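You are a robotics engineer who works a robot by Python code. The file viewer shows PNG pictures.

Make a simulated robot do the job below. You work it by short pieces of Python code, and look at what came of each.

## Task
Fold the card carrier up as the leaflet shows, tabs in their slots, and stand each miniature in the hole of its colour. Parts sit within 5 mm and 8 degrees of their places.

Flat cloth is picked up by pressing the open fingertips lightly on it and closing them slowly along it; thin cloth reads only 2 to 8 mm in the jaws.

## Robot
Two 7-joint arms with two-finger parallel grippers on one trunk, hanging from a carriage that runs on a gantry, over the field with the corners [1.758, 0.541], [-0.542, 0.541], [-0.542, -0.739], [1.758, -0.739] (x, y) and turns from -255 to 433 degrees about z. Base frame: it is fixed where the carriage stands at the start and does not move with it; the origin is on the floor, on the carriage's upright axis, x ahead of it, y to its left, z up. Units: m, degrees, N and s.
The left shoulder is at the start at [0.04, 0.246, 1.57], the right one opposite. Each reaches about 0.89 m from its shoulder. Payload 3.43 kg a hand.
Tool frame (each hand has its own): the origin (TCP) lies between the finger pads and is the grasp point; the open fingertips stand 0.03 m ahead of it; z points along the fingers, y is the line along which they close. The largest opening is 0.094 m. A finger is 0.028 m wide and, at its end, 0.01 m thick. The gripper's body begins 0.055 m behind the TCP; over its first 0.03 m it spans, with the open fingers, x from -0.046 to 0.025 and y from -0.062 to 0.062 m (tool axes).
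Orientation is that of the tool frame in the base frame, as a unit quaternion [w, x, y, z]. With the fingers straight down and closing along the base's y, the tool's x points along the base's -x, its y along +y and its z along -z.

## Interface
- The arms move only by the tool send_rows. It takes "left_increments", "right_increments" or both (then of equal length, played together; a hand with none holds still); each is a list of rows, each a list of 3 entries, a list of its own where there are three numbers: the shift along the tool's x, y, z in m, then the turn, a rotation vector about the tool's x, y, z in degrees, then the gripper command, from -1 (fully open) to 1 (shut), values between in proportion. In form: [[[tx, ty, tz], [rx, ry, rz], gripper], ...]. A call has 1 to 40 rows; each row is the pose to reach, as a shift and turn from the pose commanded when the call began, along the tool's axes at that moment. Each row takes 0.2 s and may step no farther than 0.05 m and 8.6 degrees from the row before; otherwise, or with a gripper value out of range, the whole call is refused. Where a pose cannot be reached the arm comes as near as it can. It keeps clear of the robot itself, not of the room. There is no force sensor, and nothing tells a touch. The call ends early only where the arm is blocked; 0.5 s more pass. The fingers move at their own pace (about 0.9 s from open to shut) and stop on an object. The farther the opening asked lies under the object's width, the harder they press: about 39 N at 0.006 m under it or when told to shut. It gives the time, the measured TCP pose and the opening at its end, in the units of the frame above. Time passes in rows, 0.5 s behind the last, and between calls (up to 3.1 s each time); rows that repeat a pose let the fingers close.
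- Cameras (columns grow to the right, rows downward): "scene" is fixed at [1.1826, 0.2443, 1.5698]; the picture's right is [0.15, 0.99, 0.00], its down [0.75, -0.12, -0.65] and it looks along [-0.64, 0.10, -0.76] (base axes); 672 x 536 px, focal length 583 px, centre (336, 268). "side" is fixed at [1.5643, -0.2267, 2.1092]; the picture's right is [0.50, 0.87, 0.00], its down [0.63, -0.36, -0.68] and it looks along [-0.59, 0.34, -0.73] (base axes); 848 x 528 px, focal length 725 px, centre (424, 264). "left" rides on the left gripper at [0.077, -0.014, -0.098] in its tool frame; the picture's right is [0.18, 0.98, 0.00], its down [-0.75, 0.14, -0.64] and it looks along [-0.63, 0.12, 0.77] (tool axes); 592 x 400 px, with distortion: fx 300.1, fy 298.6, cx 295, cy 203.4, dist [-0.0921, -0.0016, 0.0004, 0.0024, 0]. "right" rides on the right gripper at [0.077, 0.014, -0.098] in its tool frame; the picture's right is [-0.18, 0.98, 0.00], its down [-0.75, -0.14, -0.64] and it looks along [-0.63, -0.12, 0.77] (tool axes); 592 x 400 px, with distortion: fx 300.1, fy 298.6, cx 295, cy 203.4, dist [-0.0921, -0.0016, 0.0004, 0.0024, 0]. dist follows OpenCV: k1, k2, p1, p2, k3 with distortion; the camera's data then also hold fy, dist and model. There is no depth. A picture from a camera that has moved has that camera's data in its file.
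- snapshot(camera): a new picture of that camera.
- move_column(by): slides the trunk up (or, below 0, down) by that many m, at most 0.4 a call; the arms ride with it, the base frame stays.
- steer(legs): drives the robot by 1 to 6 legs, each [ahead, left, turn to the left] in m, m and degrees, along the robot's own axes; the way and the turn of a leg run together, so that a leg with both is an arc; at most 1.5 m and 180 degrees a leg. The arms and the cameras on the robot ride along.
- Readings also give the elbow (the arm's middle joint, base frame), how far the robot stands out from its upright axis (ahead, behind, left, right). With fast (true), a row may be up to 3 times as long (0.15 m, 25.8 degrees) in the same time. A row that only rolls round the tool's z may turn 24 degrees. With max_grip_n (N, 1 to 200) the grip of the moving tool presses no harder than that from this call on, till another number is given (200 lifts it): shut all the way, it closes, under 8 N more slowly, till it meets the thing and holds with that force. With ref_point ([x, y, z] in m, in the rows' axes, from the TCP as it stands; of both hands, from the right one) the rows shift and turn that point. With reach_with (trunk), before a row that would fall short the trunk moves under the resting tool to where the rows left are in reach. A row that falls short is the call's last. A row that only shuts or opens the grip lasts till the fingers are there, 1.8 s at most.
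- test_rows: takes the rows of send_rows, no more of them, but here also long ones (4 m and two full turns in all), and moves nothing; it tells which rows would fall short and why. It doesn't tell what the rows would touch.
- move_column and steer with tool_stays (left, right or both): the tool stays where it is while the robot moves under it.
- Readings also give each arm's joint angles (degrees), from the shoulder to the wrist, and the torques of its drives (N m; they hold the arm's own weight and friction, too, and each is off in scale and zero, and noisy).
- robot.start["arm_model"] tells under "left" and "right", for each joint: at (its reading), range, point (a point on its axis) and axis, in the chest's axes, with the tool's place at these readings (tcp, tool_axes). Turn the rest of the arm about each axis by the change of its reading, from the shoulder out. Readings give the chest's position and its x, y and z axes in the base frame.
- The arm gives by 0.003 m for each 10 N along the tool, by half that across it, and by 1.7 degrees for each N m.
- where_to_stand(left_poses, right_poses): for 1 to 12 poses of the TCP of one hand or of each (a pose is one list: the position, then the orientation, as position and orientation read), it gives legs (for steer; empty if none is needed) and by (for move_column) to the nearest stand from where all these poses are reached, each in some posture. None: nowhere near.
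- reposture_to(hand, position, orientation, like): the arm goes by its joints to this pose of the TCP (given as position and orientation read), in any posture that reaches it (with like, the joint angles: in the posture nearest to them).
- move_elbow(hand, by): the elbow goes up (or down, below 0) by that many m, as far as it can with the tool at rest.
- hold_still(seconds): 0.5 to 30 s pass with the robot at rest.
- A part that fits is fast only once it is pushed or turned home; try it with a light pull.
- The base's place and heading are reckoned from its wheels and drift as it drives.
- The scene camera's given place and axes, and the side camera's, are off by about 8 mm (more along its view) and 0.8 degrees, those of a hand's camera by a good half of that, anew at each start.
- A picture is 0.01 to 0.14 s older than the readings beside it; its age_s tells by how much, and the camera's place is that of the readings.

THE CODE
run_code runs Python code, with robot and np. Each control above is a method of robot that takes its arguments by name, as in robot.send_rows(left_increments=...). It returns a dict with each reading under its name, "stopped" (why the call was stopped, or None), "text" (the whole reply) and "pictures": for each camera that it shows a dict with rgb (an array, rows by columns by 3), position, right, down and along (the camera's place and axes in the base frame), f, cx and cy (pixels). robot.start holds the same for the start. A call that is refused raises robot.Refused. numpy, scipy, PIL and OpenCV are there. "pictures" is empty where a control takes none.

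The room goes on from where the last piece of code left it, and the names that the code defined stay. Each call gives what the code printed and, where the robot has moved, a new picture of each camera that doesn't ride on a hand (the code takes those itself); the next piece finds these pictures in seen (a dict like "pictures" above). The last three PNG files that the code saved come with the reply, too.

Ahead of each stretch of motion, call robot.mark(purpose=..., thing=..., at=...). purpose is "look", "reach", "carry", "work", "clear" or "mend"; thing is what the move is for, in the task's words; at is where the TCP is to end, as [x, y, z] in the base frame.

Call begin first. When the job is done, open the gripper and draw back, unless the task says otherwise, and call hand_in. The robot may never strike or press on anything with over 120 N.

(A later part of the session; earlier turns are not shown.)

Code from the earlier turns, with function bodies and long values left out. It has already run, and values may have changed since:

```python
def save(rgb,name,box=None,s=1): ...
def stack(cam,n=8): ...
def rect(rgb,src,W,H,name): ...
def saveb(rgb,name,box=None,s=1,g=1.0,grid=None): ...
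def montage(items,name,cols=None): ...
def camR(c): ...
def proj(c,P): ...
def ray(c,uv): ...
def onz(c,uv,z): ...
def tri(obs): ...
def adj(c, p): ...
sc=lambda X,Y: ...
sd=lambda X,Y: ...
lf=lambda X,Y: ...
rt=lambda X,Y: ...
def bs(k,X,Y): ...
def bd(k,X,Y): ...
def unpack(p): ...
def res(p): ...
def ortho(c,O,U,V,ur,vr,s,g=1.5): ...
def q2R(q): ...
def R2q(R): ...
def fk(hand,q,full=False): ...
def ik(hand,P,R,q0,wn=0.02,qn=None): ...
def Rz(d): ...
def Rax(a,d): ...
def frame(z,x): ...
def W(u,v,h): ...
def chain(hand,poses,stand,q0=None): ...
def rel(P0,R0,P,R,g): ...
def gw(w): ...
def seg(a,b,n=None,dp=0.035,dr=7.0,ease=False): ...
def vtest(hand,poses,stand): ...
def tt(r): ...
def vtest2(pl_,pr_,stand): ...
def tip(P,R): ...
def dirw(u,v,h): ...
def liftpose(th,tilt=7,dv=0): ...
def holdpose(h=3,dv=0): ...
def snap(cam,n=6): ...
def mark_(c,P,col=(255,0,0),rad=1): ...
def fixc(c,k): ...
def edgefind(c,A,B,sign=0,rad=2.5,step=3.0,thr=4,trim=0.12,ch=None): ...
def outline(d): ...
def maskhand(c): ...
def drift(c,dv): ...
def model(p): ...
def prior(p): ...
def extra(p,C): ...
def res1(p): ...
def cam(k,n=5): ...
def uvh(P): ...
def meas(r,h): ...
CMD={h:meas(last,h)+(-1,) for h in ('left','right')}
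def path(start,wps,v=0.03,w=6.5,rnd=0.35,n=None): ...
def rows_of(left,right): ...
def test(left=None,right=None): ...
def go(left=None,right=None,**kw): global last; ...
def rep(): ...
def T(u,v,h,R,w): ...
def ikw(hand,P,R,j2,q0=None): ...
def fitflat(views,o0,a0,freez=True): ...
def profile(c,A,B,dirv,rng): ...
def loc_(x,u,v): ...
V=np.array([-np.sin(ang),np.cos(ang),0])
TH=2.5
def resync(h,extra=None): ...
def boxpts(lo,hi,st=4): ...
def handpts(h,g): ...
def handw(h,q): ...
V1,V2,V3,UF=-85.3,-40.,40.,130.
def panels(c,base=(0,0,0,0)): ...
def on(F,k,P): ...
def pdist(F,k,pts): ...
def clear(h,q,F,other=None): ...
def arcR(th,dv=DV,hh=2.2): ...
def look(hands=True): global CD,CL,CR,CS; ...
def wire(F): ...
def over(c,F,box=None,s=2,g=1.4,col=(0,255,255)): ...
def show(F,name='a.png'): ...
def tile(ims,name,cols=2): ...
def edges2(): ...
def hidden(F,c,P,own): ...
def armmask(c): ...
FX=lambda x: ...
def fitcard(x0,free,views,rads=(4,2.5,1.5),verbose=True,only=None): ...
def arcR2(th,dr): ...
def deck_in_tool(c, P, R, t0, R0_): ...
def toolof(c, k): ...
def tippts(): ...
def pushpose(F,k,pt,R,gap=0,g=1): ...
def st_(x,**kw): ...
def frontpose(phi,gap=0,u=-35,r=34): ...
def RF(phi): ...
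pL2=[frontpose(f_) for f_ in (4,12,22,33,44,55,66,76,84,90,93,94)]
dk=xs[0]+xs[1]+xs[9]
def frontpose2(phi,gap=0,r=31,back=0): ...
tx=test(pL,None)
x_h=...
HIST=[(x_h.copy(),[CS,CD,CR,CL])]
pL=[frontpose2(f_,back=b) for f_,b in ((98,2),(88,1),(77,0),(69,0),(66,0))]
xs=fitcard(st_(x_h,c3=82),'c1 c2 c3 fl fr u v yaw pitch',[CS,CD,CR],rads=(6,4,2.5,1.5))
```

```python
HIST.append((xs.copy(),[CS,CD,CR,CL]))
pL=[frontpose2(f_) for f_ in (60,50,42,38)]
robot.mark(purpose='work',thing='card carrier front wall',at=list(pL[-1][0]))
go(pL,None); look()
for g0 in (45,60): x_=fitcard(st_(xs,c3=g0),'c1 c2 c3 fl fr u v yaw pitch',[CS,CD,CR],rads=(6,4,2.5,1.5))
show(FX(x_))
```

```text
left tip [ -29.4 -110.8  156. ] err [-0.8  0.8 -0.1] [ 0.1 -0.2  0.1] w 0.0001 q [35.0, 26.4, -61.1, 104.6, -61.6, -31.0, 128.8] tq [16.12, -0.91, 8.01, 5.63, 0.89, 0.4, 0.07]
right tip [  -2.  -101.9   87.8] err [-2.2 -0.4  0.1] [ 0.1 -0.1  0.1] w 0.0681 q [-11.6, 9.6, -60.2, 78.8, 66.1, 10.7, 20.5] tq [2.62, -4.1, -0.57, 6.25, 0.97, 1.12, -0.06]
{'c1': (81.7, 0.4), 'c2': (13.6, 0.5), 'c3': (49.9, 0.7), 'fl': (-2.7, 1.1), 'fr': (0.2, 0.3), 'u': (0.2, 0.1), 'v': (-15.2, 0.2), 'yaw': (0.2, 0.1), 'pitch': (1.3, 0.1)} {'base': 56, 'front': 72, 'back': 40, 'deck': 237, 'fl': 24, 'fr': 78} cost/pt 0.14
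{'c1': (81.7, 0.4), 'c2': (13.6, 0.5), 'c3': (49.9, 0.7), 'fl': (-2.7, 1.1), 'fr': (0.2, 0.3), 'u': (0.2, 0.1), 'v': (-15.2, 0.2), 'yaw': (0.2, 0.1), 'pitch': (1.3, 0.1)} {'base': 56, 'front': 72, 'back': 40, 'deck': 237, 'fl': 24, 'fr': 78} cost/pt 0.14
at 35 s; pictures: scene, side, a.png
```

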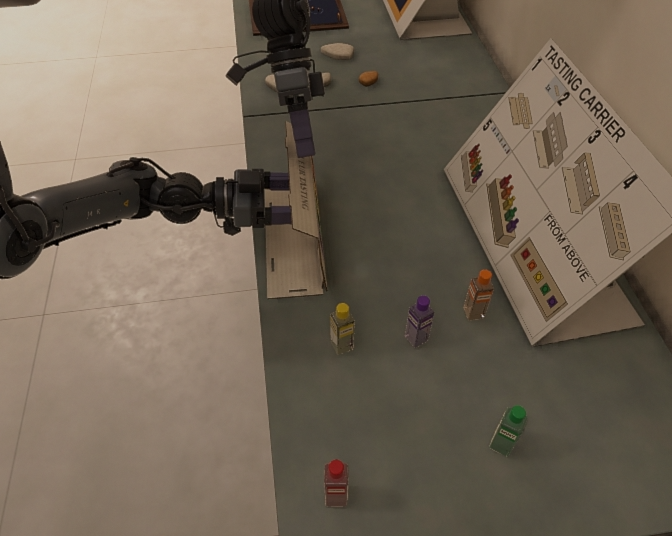

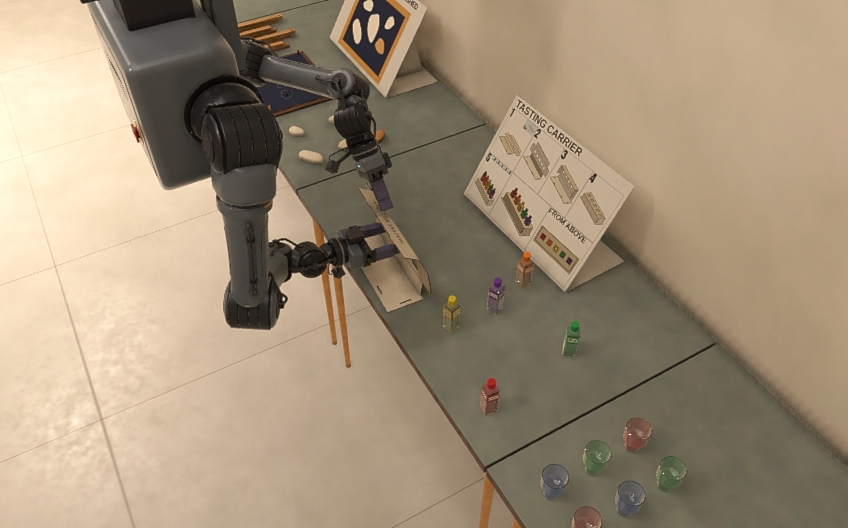

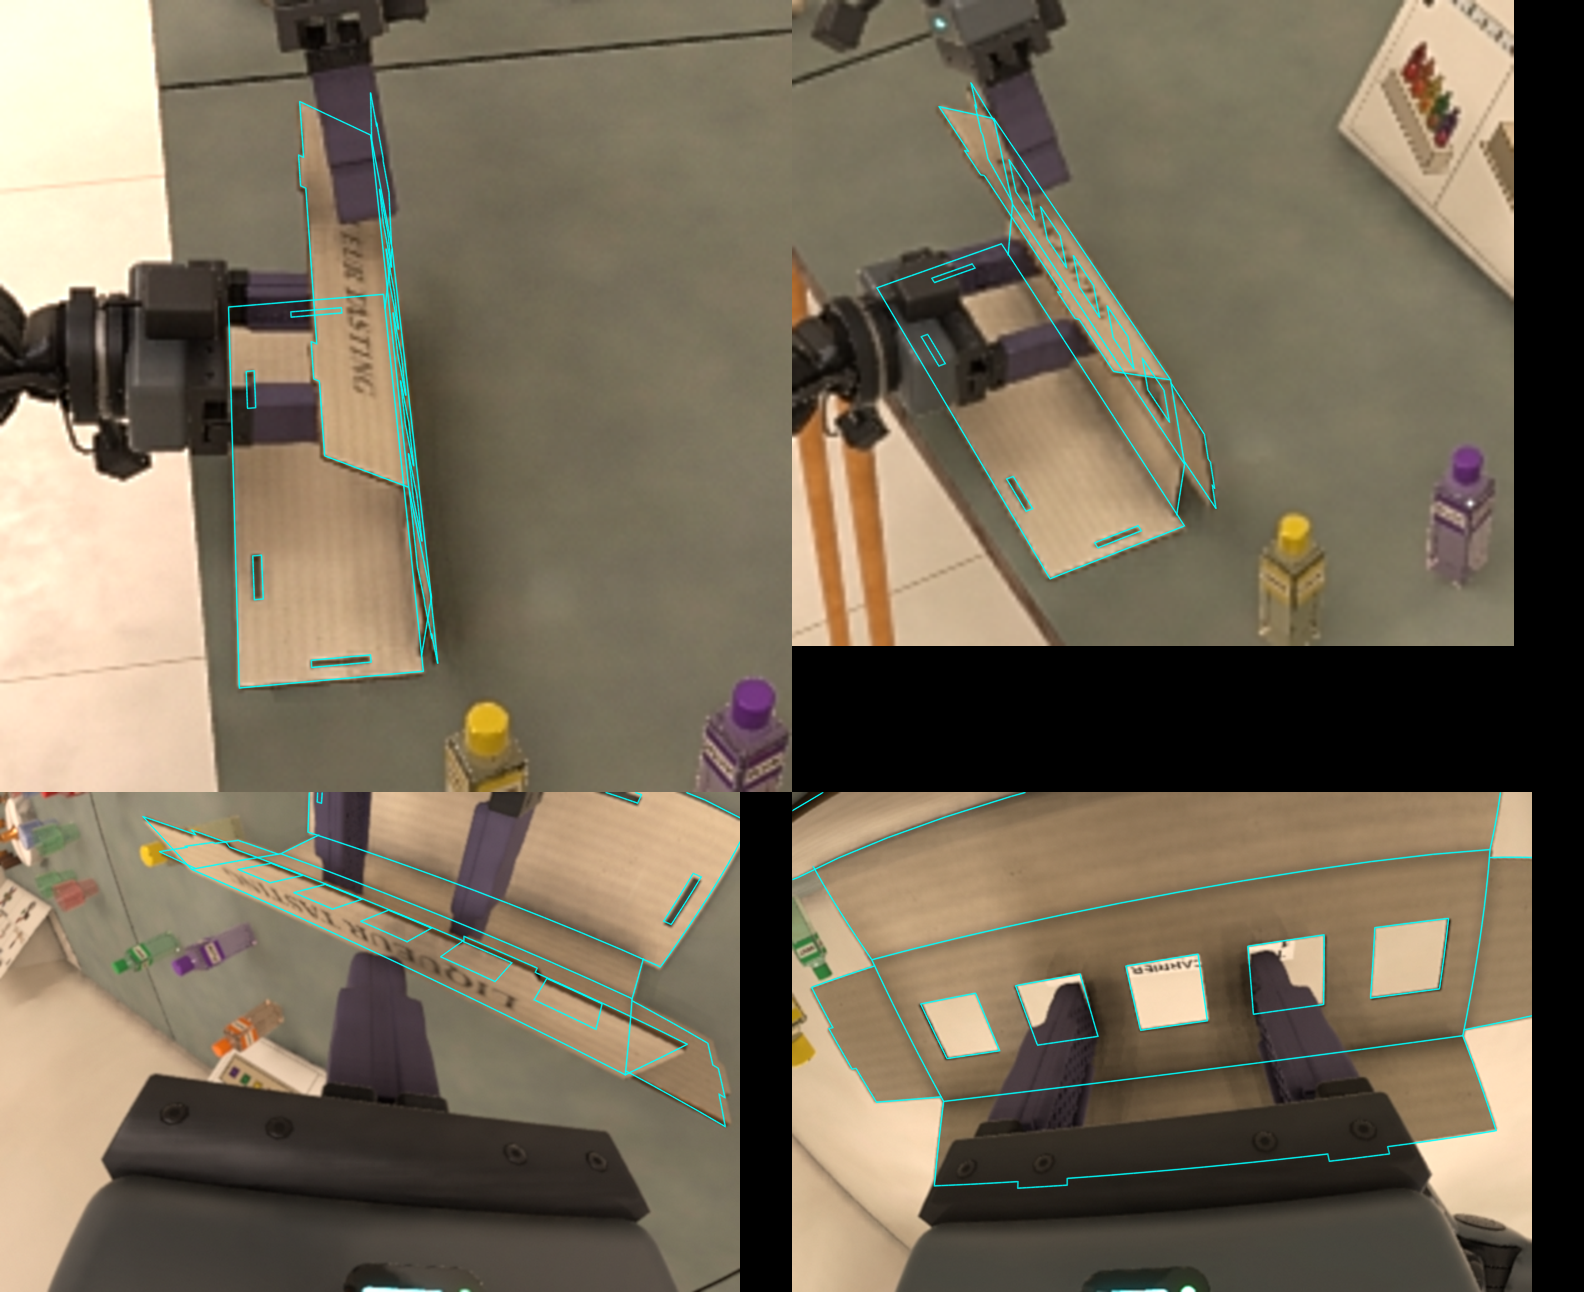

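```python
xs=x_.copy(); HIST.append((xs.copy(),[CS,CD,CR,CL]))
def RFL(phi):
    yaw=np.interp(phi,[0,60,100,140,175],[-8,0,20,48,65]); el=np.interp(phi,[0,90,140,175],[33,38,48,55])
    z=dirw(np.cos(np.radians(yaw))*np.sin(np.radians(el)),np.sin(np.radians(yaw))*np.sin(np.radians(el)),-np.cos(np.radians(el)))
    return frame(z,-V)
def flL(phi,gap=0,r=32,vv=-3): return pushpose(FX(st_(xs,fl=phi)),'fl',(-UF-r,vv),RFL(phi),gap)
for f_ in (0,30,60,90,110,125,140,160,172):
    q=flL(f_); print(f_,uvh(q[0]+q[1][:,2]*.03),clear('left',q,FX(st_(xs,fl=f_)),('right',CMD['right'])))
a0=flL(0,6)
pL1=path(CMD['left'],[T(-60,-84,160,RF(0),0),T(-140,-74,125,RFL(0),0),a0],v=0.03)
pL2=[flL(f_) for f_ in (0,10,22,35,48,61,74,86,96,106,115,122,125)]
print(test(pL1+pL2+[flL(f_) for f_ in (135,145,155,165,172)],None))
for q in pL1: print(uvh(q[0]+q[1][:,2]*.03),clear('left',q,FX(xs)))
```

```text
0 [-159.1  -84.8   84.4] {'deck': (21.2, 65.6), 'fl': (-0.6, 38.9), 'table': 78.0, 'hand': 109.9}
30 [-163.8 -100.8   78. ] {'fl': (-1.1, 42.9), 'table': 71.9, 'hand': 112.5}
60 [-153.5 -113.1   76.2] {'deck': (15.5, 57.3), 'fl': (-1.1, 47.9), 'table': 70.3, 'hand': 102.0}
90 [-139.  -124.2   76.3] {'deck': (9.6, 52.9), 'front': (24.3, 26.2), 'fl': (-1.2, 49.7), 'table': 68.5, 'hand': 86.2}
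110 [-124.9 -140.3   72.9] {'front': (27.8, 21.1), 'fl': (-1.1, 51.8), 'table': 63.4, 'hand': 70.4}
125 [-115.5 -138.4   71.7] {'deck': (24.8, 56.8), 'front': (26.0, 17.2), 'fl': (-1.1, 52.9), 'table': 60.7, 'hand': 60.4}
140 [-108.2 -132.4   71.3] {'deck': (19.8, 56.6), 'front': (24.2, 16.1), 'fl': (-1.2, 54.3), 'table': 59.1, 'hand': 52.0}
160 [-100.9 -122.2   72. ] {'deck': (10.7, 54.8), 'front': (24.2, 14.5), 'fl': (-1.0, 56.1), 'table': 58.6, 'hand': 36.8}
172 [ -97.2 -115.4   73.3] {'deck': (4.6, 53.7), 'front': (23.9, 11.5), 'fl': (-0.5, 55.5), 'table': 59.4, 'hand': 25.7}
every row is in reach
[ -35.2 -106.   156.8] {'deck': (23.5, 70.0), 'front': (9.0, 41.6), 'table': 149.9}
[-53.7 -92.7 156.8] {'deck': (23.0, 71.3), 'front': (16.9, 51.3), 'table': 150.8}
[-75.9 -83.3 152.1] {'deck': (19.7, 75.8), 'front': (18.6, 64.3), 'table': 146.5}
[-100.2  -79.   142.4] {'deck': (14.2, 79.2), 'front': (14.0, 72.6), 'table': 136.5}
[-123.8  -76.4  130.3] {'deck': (13.0, 81.2), 'front': (13.8, 77.4), 'fl': (12.7, 62.6), 'table': 124.2}
[-142.5  -76.1  113.3] {'deck': (13.3, 77.6), 'front': (17.0, 74.8), 'fl': (10.3, 55.5), 'table': 107.0}
[-155.2  -77.9   93.1] {'deck': (19.3, 71.5), 'fl': (5.7, 45.2), 'table': 86.8}
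[-159.1  -78.8   85. ] {'deck': (22.2, 66.7), 'fl': (3.6, 40.4), 'table': 78.7}
at 35 s; pictures: scene, side
```

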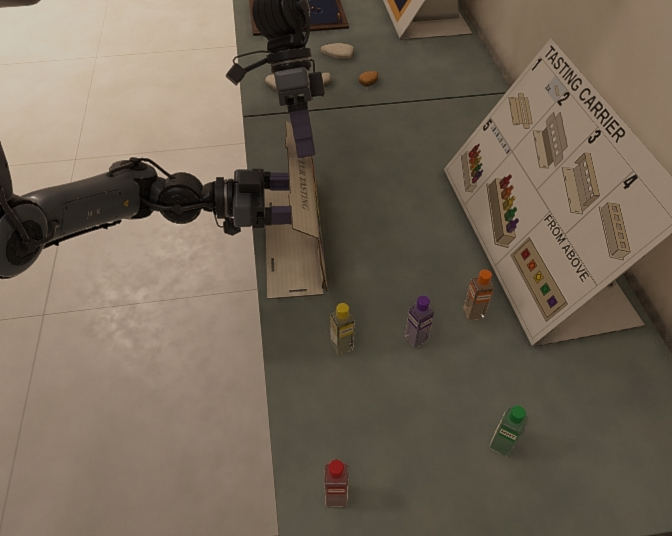

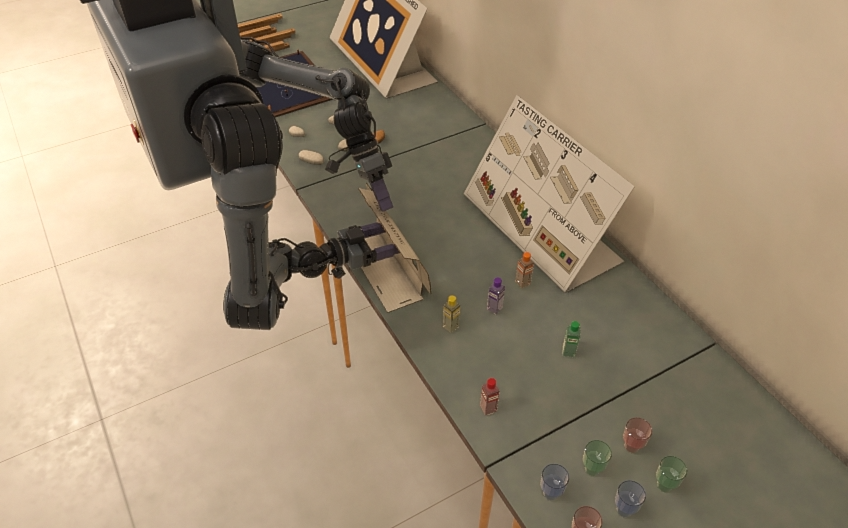

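```python
robot.mark(purpose='work',thing='card carrier left end flap',at=list(pL2[-1][0]))
go(pL1[:-1]+pL2,None); look()
x_h=fitcard(st_(xs,fl=124),'c1 c2 c3 fl fr u v yaw pitch',[CS,CD,CR],rads=(6,4,2.5,1.5))
deck_in_tool(CR,*toolof(CR,'right'),on(FX(x_h),'deck',[(0,0,TH/2)])[0],FX(x_h)['deck'][0]); show(FX(x_h))
```

```text
left tip [-117.4 -138.6   72. ] err [-1.8 -0.2  0.4] [-0.3  0.2  0.3] w 0.0001 q [7.8, 42.5, -59.2, 109.4, -15.0, -28.6, 94.7] tq [8.96, 2.32, 5.83, 8.69, 0.79, 1.13, 0.06]
right tip [   0.3 -102.1   88.2] err [ 0.1 -0.5  0.6] [ 0.  -0.1  0.2] w 0.0681 q [-11.6, 9.8, -60.2, 78.8, 66.0, 10.7, 20.6] tq [1.62, -4.81, -1.46, 6.48, -0.11, 0.96, -0.02]
{'c1': (82.5, 0.4), 'c2': (10.5, 0.6), 'c3': (53.8, 0.8), 'fl': (114.1, 0.5), 'fr': (-0.2, 0.3), 'u': (0.9, 0.1), 'v': (-15.2, 0.2), 'yaw': (1.0, 0.1), 'pitch': (2.0, 0.1)} {'base': 55, 'front': 47, 'back': 41, 'deck': 207, 'fl': 14, 'fr': 76} cost/pt 0.20
deck centre in tool [-0.1  0.4 30.6] normal [ 0.224 -0.02  -0.974] world [  -0.  -101.9   89.1] deck angle 98.0
at 39 s; pictures: scene, side, a.png
```

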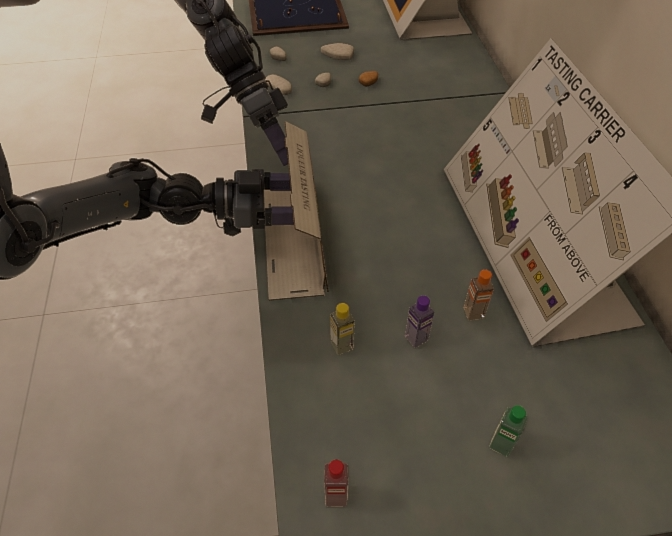

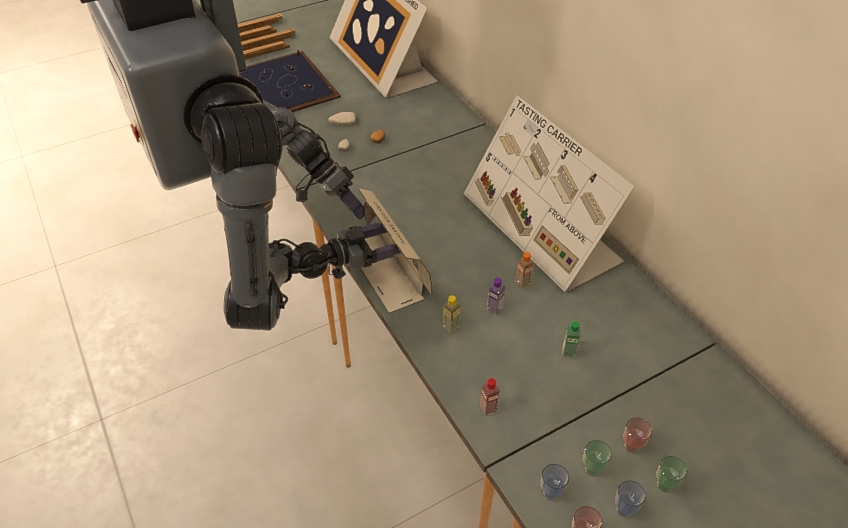

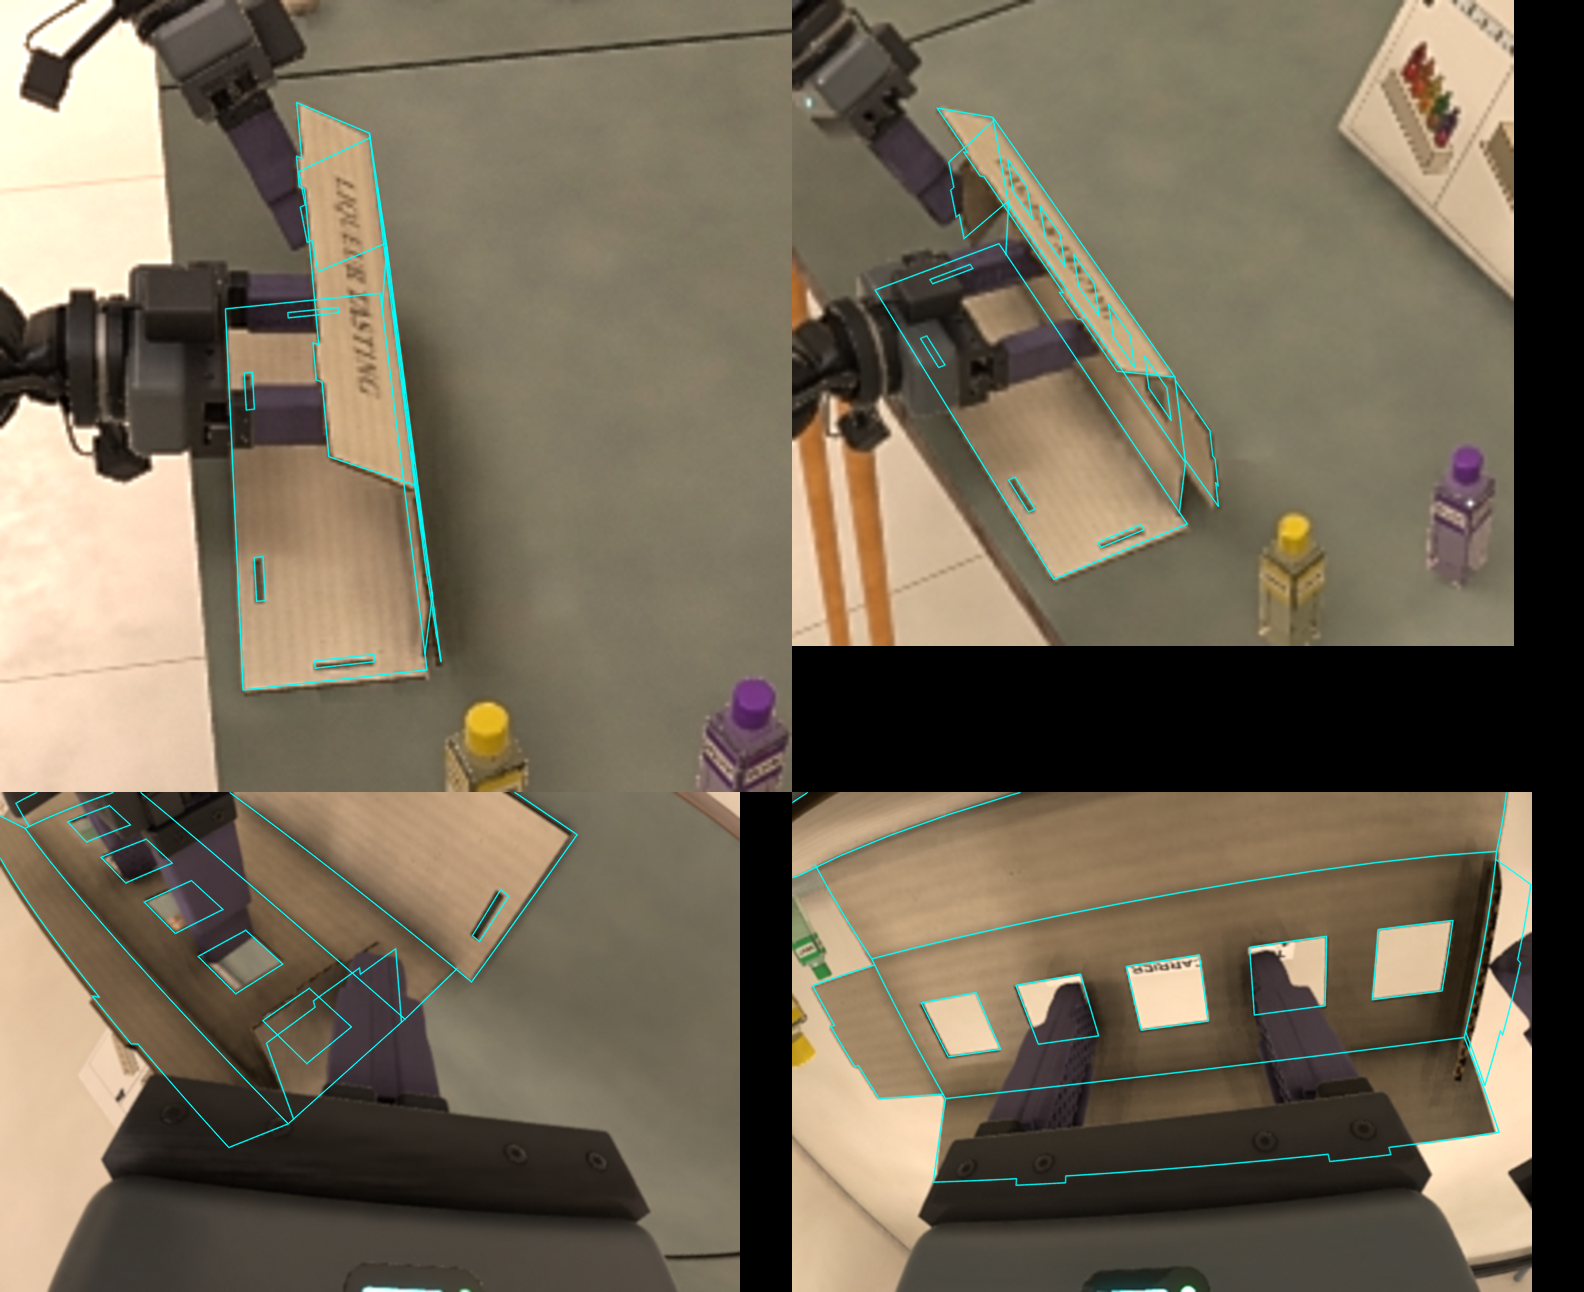

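```python
x_h=fitcard(st_(x_h,fl=130),'fl',[CL,CD],rads=(4,2.5,1.5),only=['fl'])
im1=over(CL,FX(x_h),(150,60,400,290),3); HIST.append((x_h.copy(),[CS,CD,CR,CL]))
xs=x_h.copy()
pL=[flL(f_) for f_ in (118,108,96,84,72,60,54,52)]
robot.mark(purpose='work',thing='card carrier left end flap',at=list(pL[-1][0]))
go(pL,None); look()
xs=fitcard(st_(xs,fl=70),'c1 c2 c3 fr u v yaw pitch',[CS,CD,CR])
for g0 in (62,72,82): x_=fitcard(st_(xs,fl=g0),'fl',[CL,CD,CS],rads=(6,4,2.5,1.5),only=['fl'])
show(FX(x_)); tile([im1],'b.png',1)
```

```text
{'fl': (129.2, 0.3)} {'fl': 21} cost/pt 0.08
left tip [-155.3 -112.1   78.5] err [1.2 0.6 0. ] [0.  0.1 0.2] w 0.0001 q [29.2, 38.4, -56.8, 93.4, -59.8, -11.8, 113.8] tq [15.61, 4.49, 8.64, 4.88, 0.4, 0.64, 0.08]
right tip [  -2.3 -101.8   87.5] err [-2.6 -0.3 -0.1] [ 0.1 -0.2 -0. ] w 0.0681 q [-11.6, 9.5, -60.2, 78.6, 66.1, 10.9, 20.5] tq [2.11, -3.9, -0.13, 6.24, 1.05, 0.9, 0.02]
{'c1': (82.0, 0.5), 'c2': (11.5, 0.6), 'c3': (52.4, 0.8), 'fr': (0.2, 0.3), 'u': (-0.4, 0.2), 'v': (-15.1, 0.2), 'yaw': (1.0, 0.1), 'pitch': (1.9, 0.1)} {'base': 56, 'front': 52, 'back': 40, 'deck': 233, 'fl': 17, 'fr': 75} cost/pt 0.21
{'fl': (62.9, 0.2)} {'fl': 68} cost/pt 0.28
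{'fl': (62.9, 0.2)} {'fl': 68} cost/pt 0.29
{'fl': (84.3, 0.7)} {'fl': 10} cost/pt 0.37
at 41 s; pictures: scene, side, a.png, b.png
```

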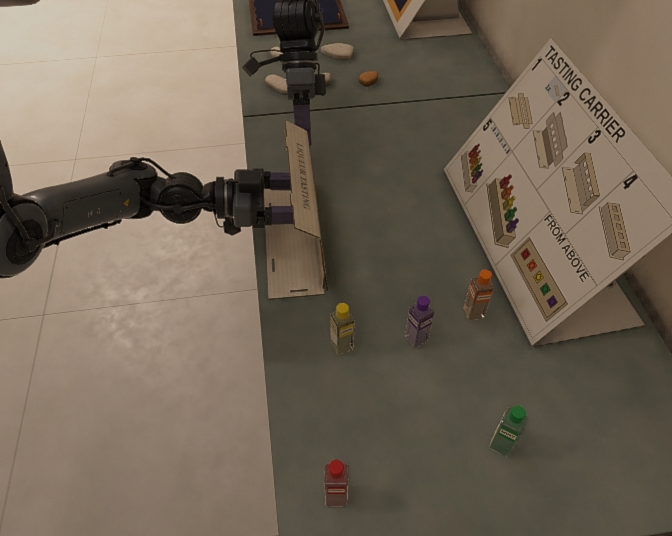

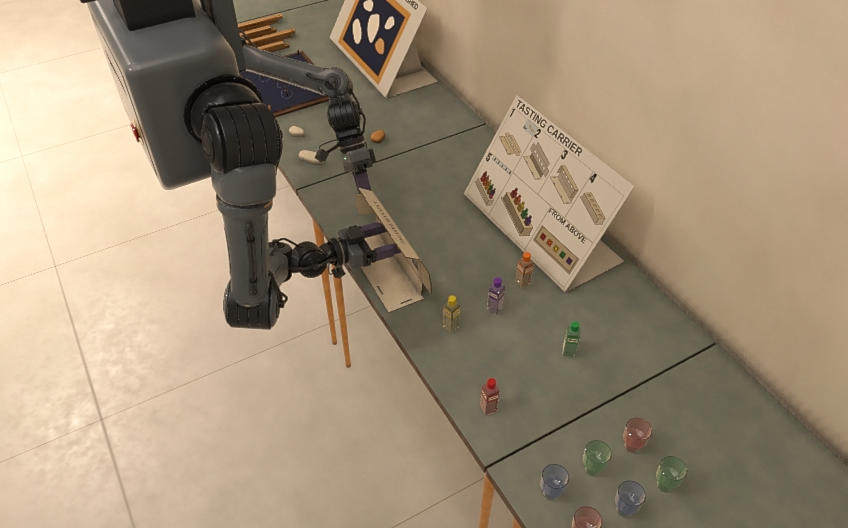

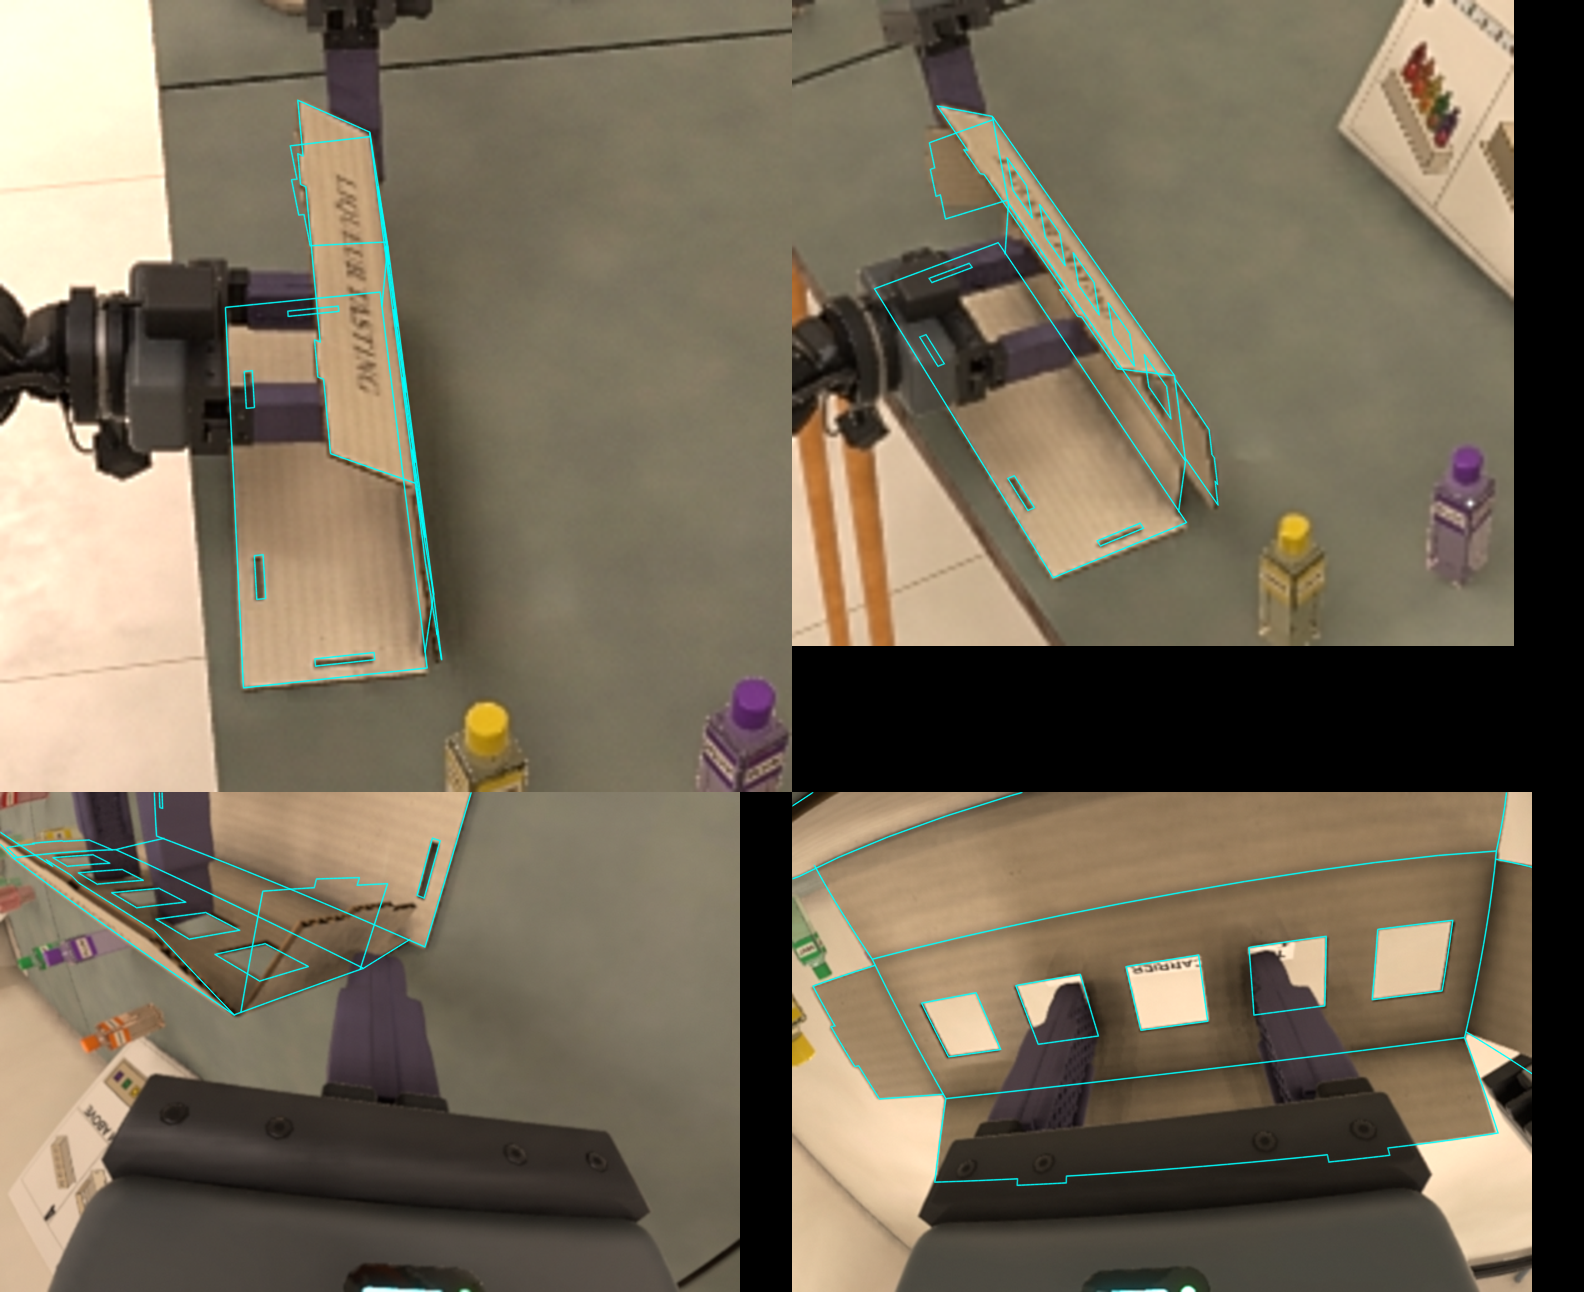

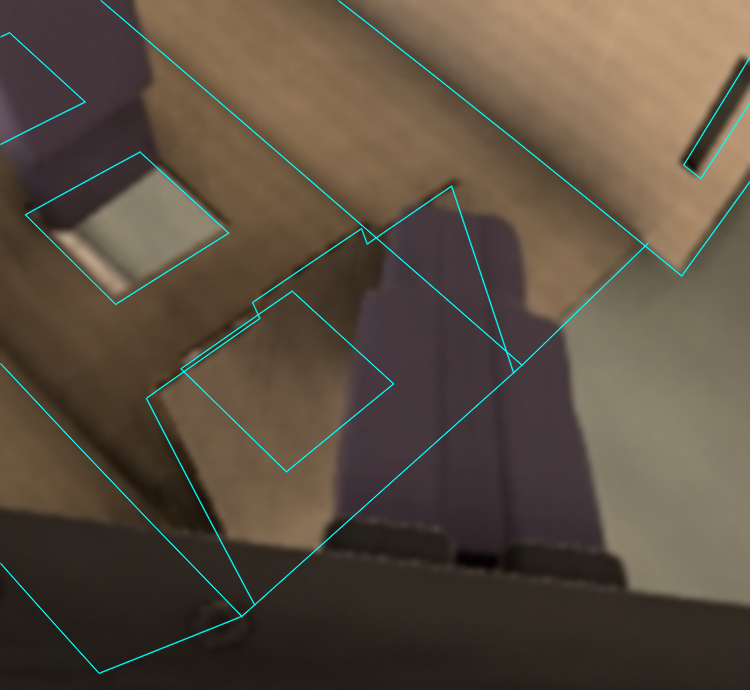

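```python
xs=st_(xs,fl=63); HIST.append((xs.copy(),[CS,CD,CR,CL]))
pL=[flL(f_) for f_ in (58,70,84,97,109,121,133,144,153,159,162)]
tx=test(pL,None); print(tx)
robot.mark(purpose='work',thing='card carrier left end flap',at=list(pL[-1][0]))
go(pL,None); look()
x_h=fitcard(st_(xs,fl=165),'c1 c2 c3 fr u v yaw pitch',[CS,CD,CR],only=['base','back','deck','front','fr'])
for g0 in (158,168): x_=fitcard(st_(x_h,fl=g0),'fl',[CR,CL,CD],rads=(4,2.5,1.5),only=['fl'])
deck_in_tool(CR,*toolof(CR,'right'),on(FX(x_h),'deck',[(0,0,TH/2)])[0],FX(x_h)['deck'][0])
tile([over(CR,None,(330,20,592,280),2.8),over(CR,FX(x_),(330,20,592,280),2.8),over(CL,FX(x_),(130,20,392,280),2.8),over(CD,FX(x_),(340,170,440,270),7)],'a.png')
```

```text
every row is in reach
left tip [-100.5 -122.4   74.3] err [ 0.6 -0.1  0.7] [-0.1  0.2 -0.2] w 0.0001 q [0.7, 34.6, -64.6, 107.6, 18.4, -31.7, 68.4] tq [6.46, 1.06, 4.36, 8.01, 0.71, 1.06, 0.09]
right tip [  -1.9 -101.5   89.5] err [-2.3  0.   1.8] [ 0.1 -0.2 -0.1] w 0.0681 q [-11.6, 9.4, -60.1, 78.6, 66.2, 10.7, 20.5] tq [0.71, -4.59, -1.4, 6.03, 0.34, 1.18, -0.02]
{'c1': (81.5, 0.5), 'c2': (11.6, 0.6), 'c3': (53.9, 0.7), 'fr': (0.4, 0.3), 'u': (0.2, 0.2), 'v': (-15.0, 0.2), 'yaw': (1.0, 0.1), 'pitch': (1.8, 0.1)} {'base': 57, 'front': 47, 'back': 40, 'deck': 172, 'fr': 76} cost/pt 0.22
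{'fl': (163.6, 0.1)} {'fl': 101} cost/pt 0.33
{'fl': (163.6, 0.1)} {'fl': 101} cost/pt 0.32
deck centre in tool [-0.8  0.4 31.9] normal [ 0.227 -0.008 -0.974] world [ -0.9 -99.5  89.3] deck angle 98.1
at 44 s; pictures: scene, side, a.png
```

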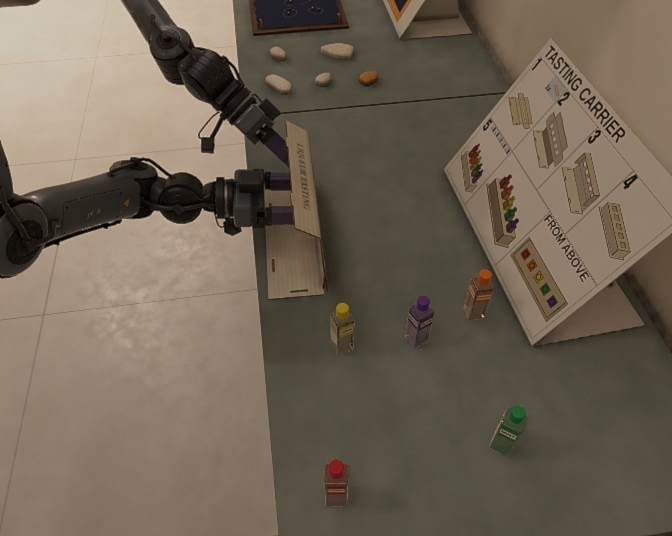

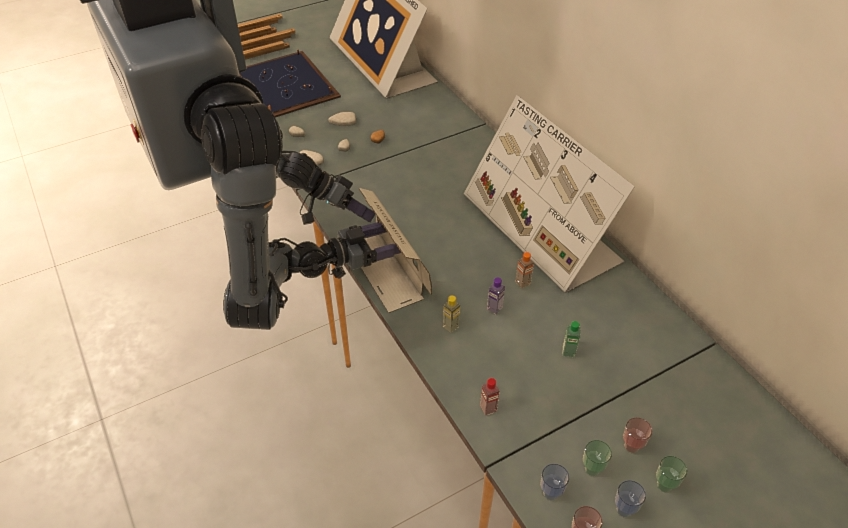

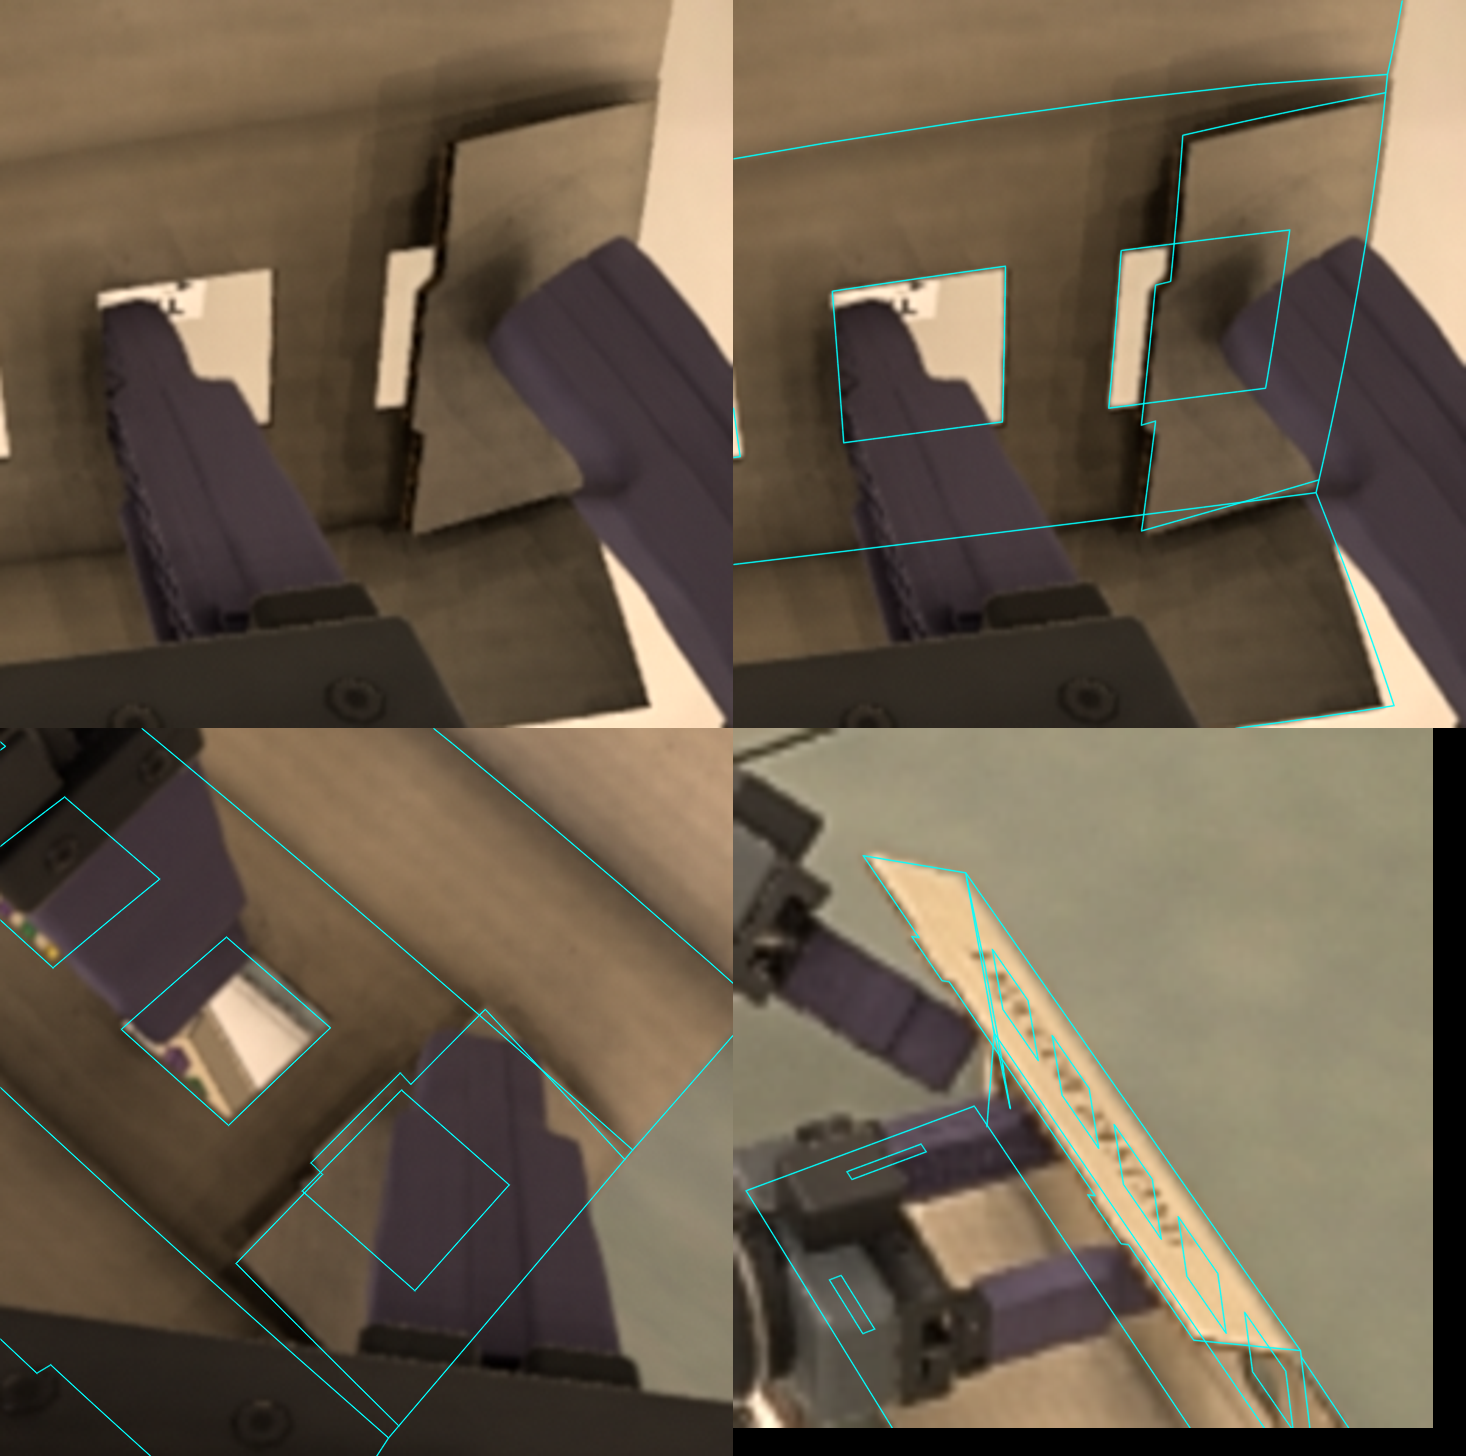

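```python
HIST.append((x_.copy(),[CS,CD,CR,CL]))
def deckchk(x,holes=(1,2,3,4)):
    global outline
    o_=outline
    outline=lambda d:[e for i,e in enumerate(o_(d)[:20]) if i//4 in holes]
    try: return deck_in_tool(CR,*toolof(CR,'right'),on(FX(x),'deck',[(0,0,TH/2)])[0],FX(x)['deck'][0])
    finally: outline=o_
deckchk(x_h)
pL=[flL(f_) for f_ in (165,168,170.5)]
robot.mark(purpose='work',thing='card carrier left end flap',at=list(pL[-1][0]))
go(pL,None); look()
x_h=fitcard(st_(x_h,fl=172),'c1 c2 c3 fr u v yaw pitch',[CS,CD,CR],only=['base','back','deck','front','fr'])
for g0 in (166,174): x_=fitcard(st_(x_h,fl=g0),'fl',[CR,CL],rads=(4,2.5,1.5),only=['fl'])
deckchk(x_h)
tile([over(CR,None,(330,20,592,280),2.8),over(CR,FX(x_),(330,20,592,280),2.8)],'a.png')
```

```text
deck centre in tool [-0.   0.4 30.4] normal [ 0.22  -0.024 -0.975] world [  -0.9 -101.1   88.7] deck angle 97.8
left tip [ -98.  -116.4   74.2] err [ 0.3  1.1 -0.5] [ 0.  -0.1  0. ] w 0.0001 q [-0.2, 32.1, -65.9, 106.0, 25.5, -30.6, 62.6] tq [6.28, -0.08, 3.68, 8.44, 0.56, 1.22, 0.07]
right tip [  -2.1 -101.6   89.5] err [-2.5 -0.1  1.8] [ 0.1 -0.1 -0.2] w 0.0681 q [-11.6, 9.4, -60.1, 78.6, 66.2, 10.8, 20.5] tq [0.95, -4.46, -1.44, 6.33, 0.33, 0.99, -0.06]
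{'c1': (82.4, 0.5), 'c2': (11.1, 0.7), 'c3': (52.8, 0.9), 'fr': (-0.0, 0.3), 'u': (-0.4, 0.1), 'v': (-14.9, 0.2), 'yaw': (0.9, 0.1), 'pitch': (1.6, 0.1)} {'base': 56, 'front': 46, 'back': 40, 'deck': 161, 'fr': 77} cost/pt 0.21
{'fl': (172.2, 0.2)} {'fl': 82} cost/pt 0.21
{'fl': (172.2, 0.2)} {'fl': 82} cost/pt 0.21
deck centre in tool [ 0.   0.4 30.3] normal [ 0.221 -0.024 -0.975] world [  -1.2 -101.2   88.6] deck angle 97.8
at 45 s; pictures: scene, side, a.png
```

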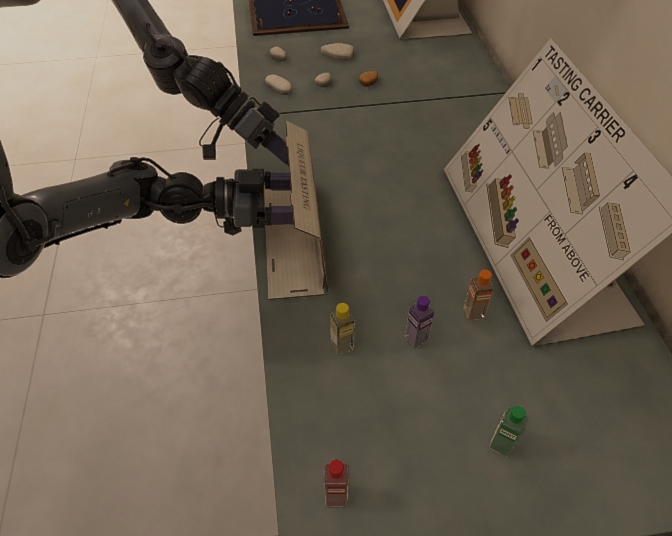

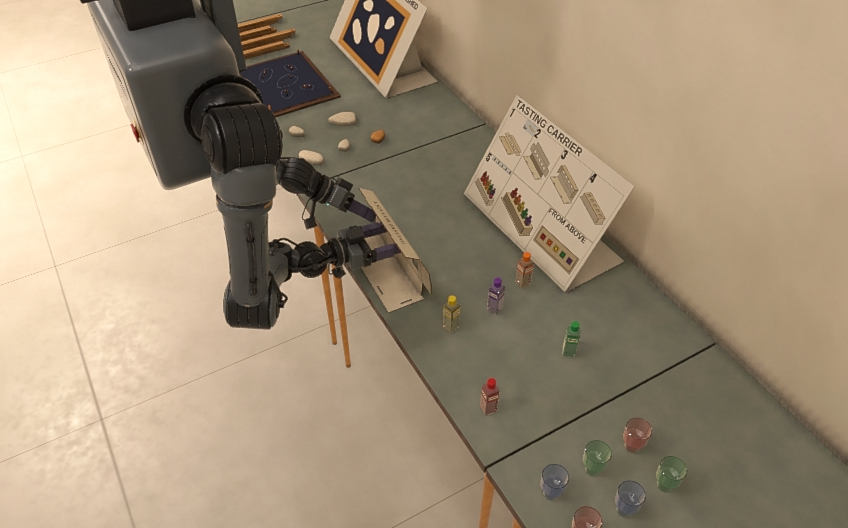

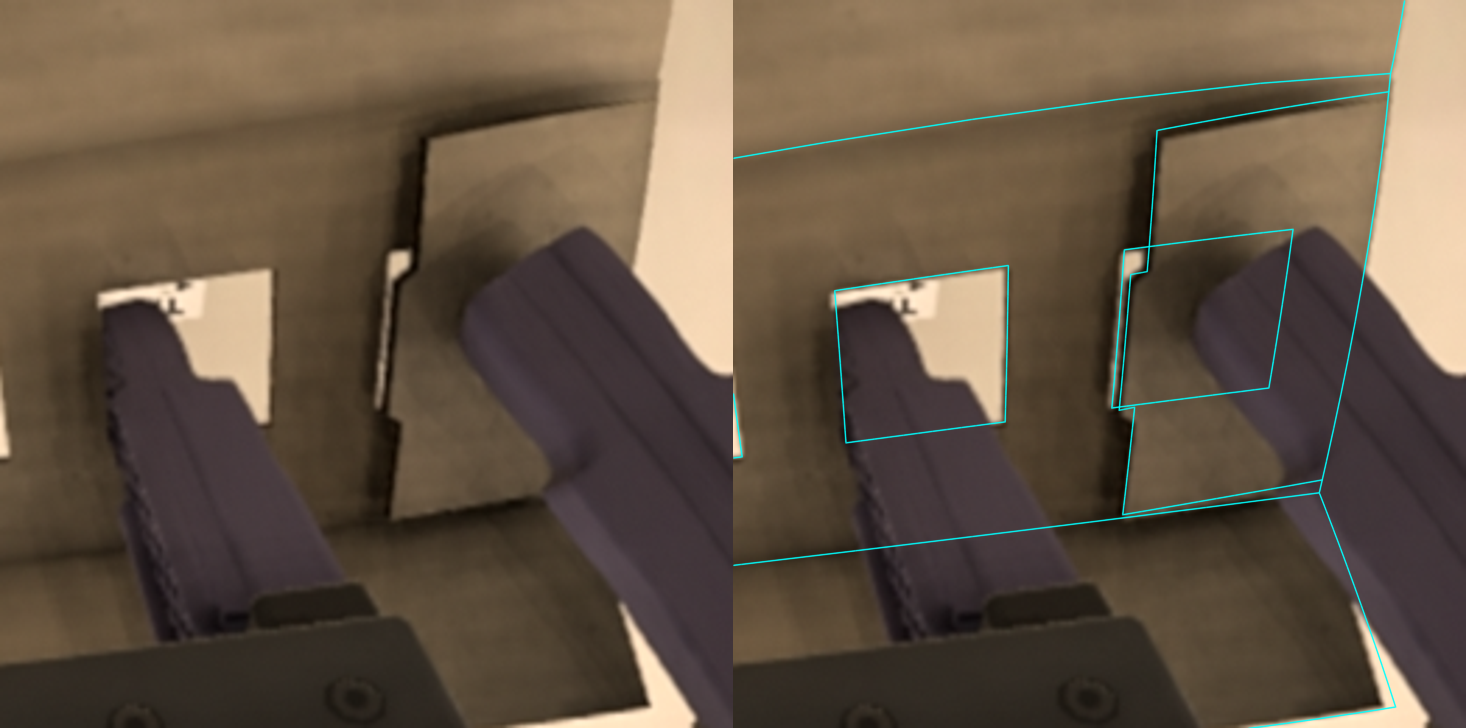

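```python
HIST.append((x_.copy(),[CS,CD,CR,CL]))
pL=[flL(f_) for f_ in (173,175,175,175,175)]
robot.mark(purpose='work',thing='card carrier left end flap',at=list(pL[-1][0]))
go(pL,None); look()
for g0 in (174,): x_=fitcard(st_(x_h,fl=g0),'fl',[CR,CL],rads=(4,2.5,1.5),only=['fl'])
deckchk(x_h); im1=over(CR,None,(330,20,592,280),2.8)
tile([im1,over(CR,FX(x_),(330,20,592,280),2.8)],'a.png')
```

```text
left tip [ -98.3 -115.7   75.1] err [-1.6 -0.9 -0.3] [-0.1  0.   0. ] w 0.0001 q [-0.5, 30.8, -66.7, 105.2, 29.1, -30.4, 59.2] tq [7.62, -0.3, 4.46, 9.13, 0.71, 1.39, 0.12]
right tip [  -1.7 -101.2   89.6] err [-2.2  0.3  1.9] [ 0.1 -0.1 -0.4] w 0.0681 q [-11.6, 9.2, -60.0, 78.5, 66.3, 10.8, 20.5] tq [0.34, -4.3, -2.22, 6.19, -0.1, 1.07, -0.07]
{'fl': (174.4, 0.2)} {'fl': 70} cost/pt 0.18
deck centre in tool [ 0.   0.4 30.3] normal [ 0.22  -0.024 -0.975] world [  -0.7 -101.5   89.9] deck angle 97.8
at 46 s; pictures: scene, side, a.png
```

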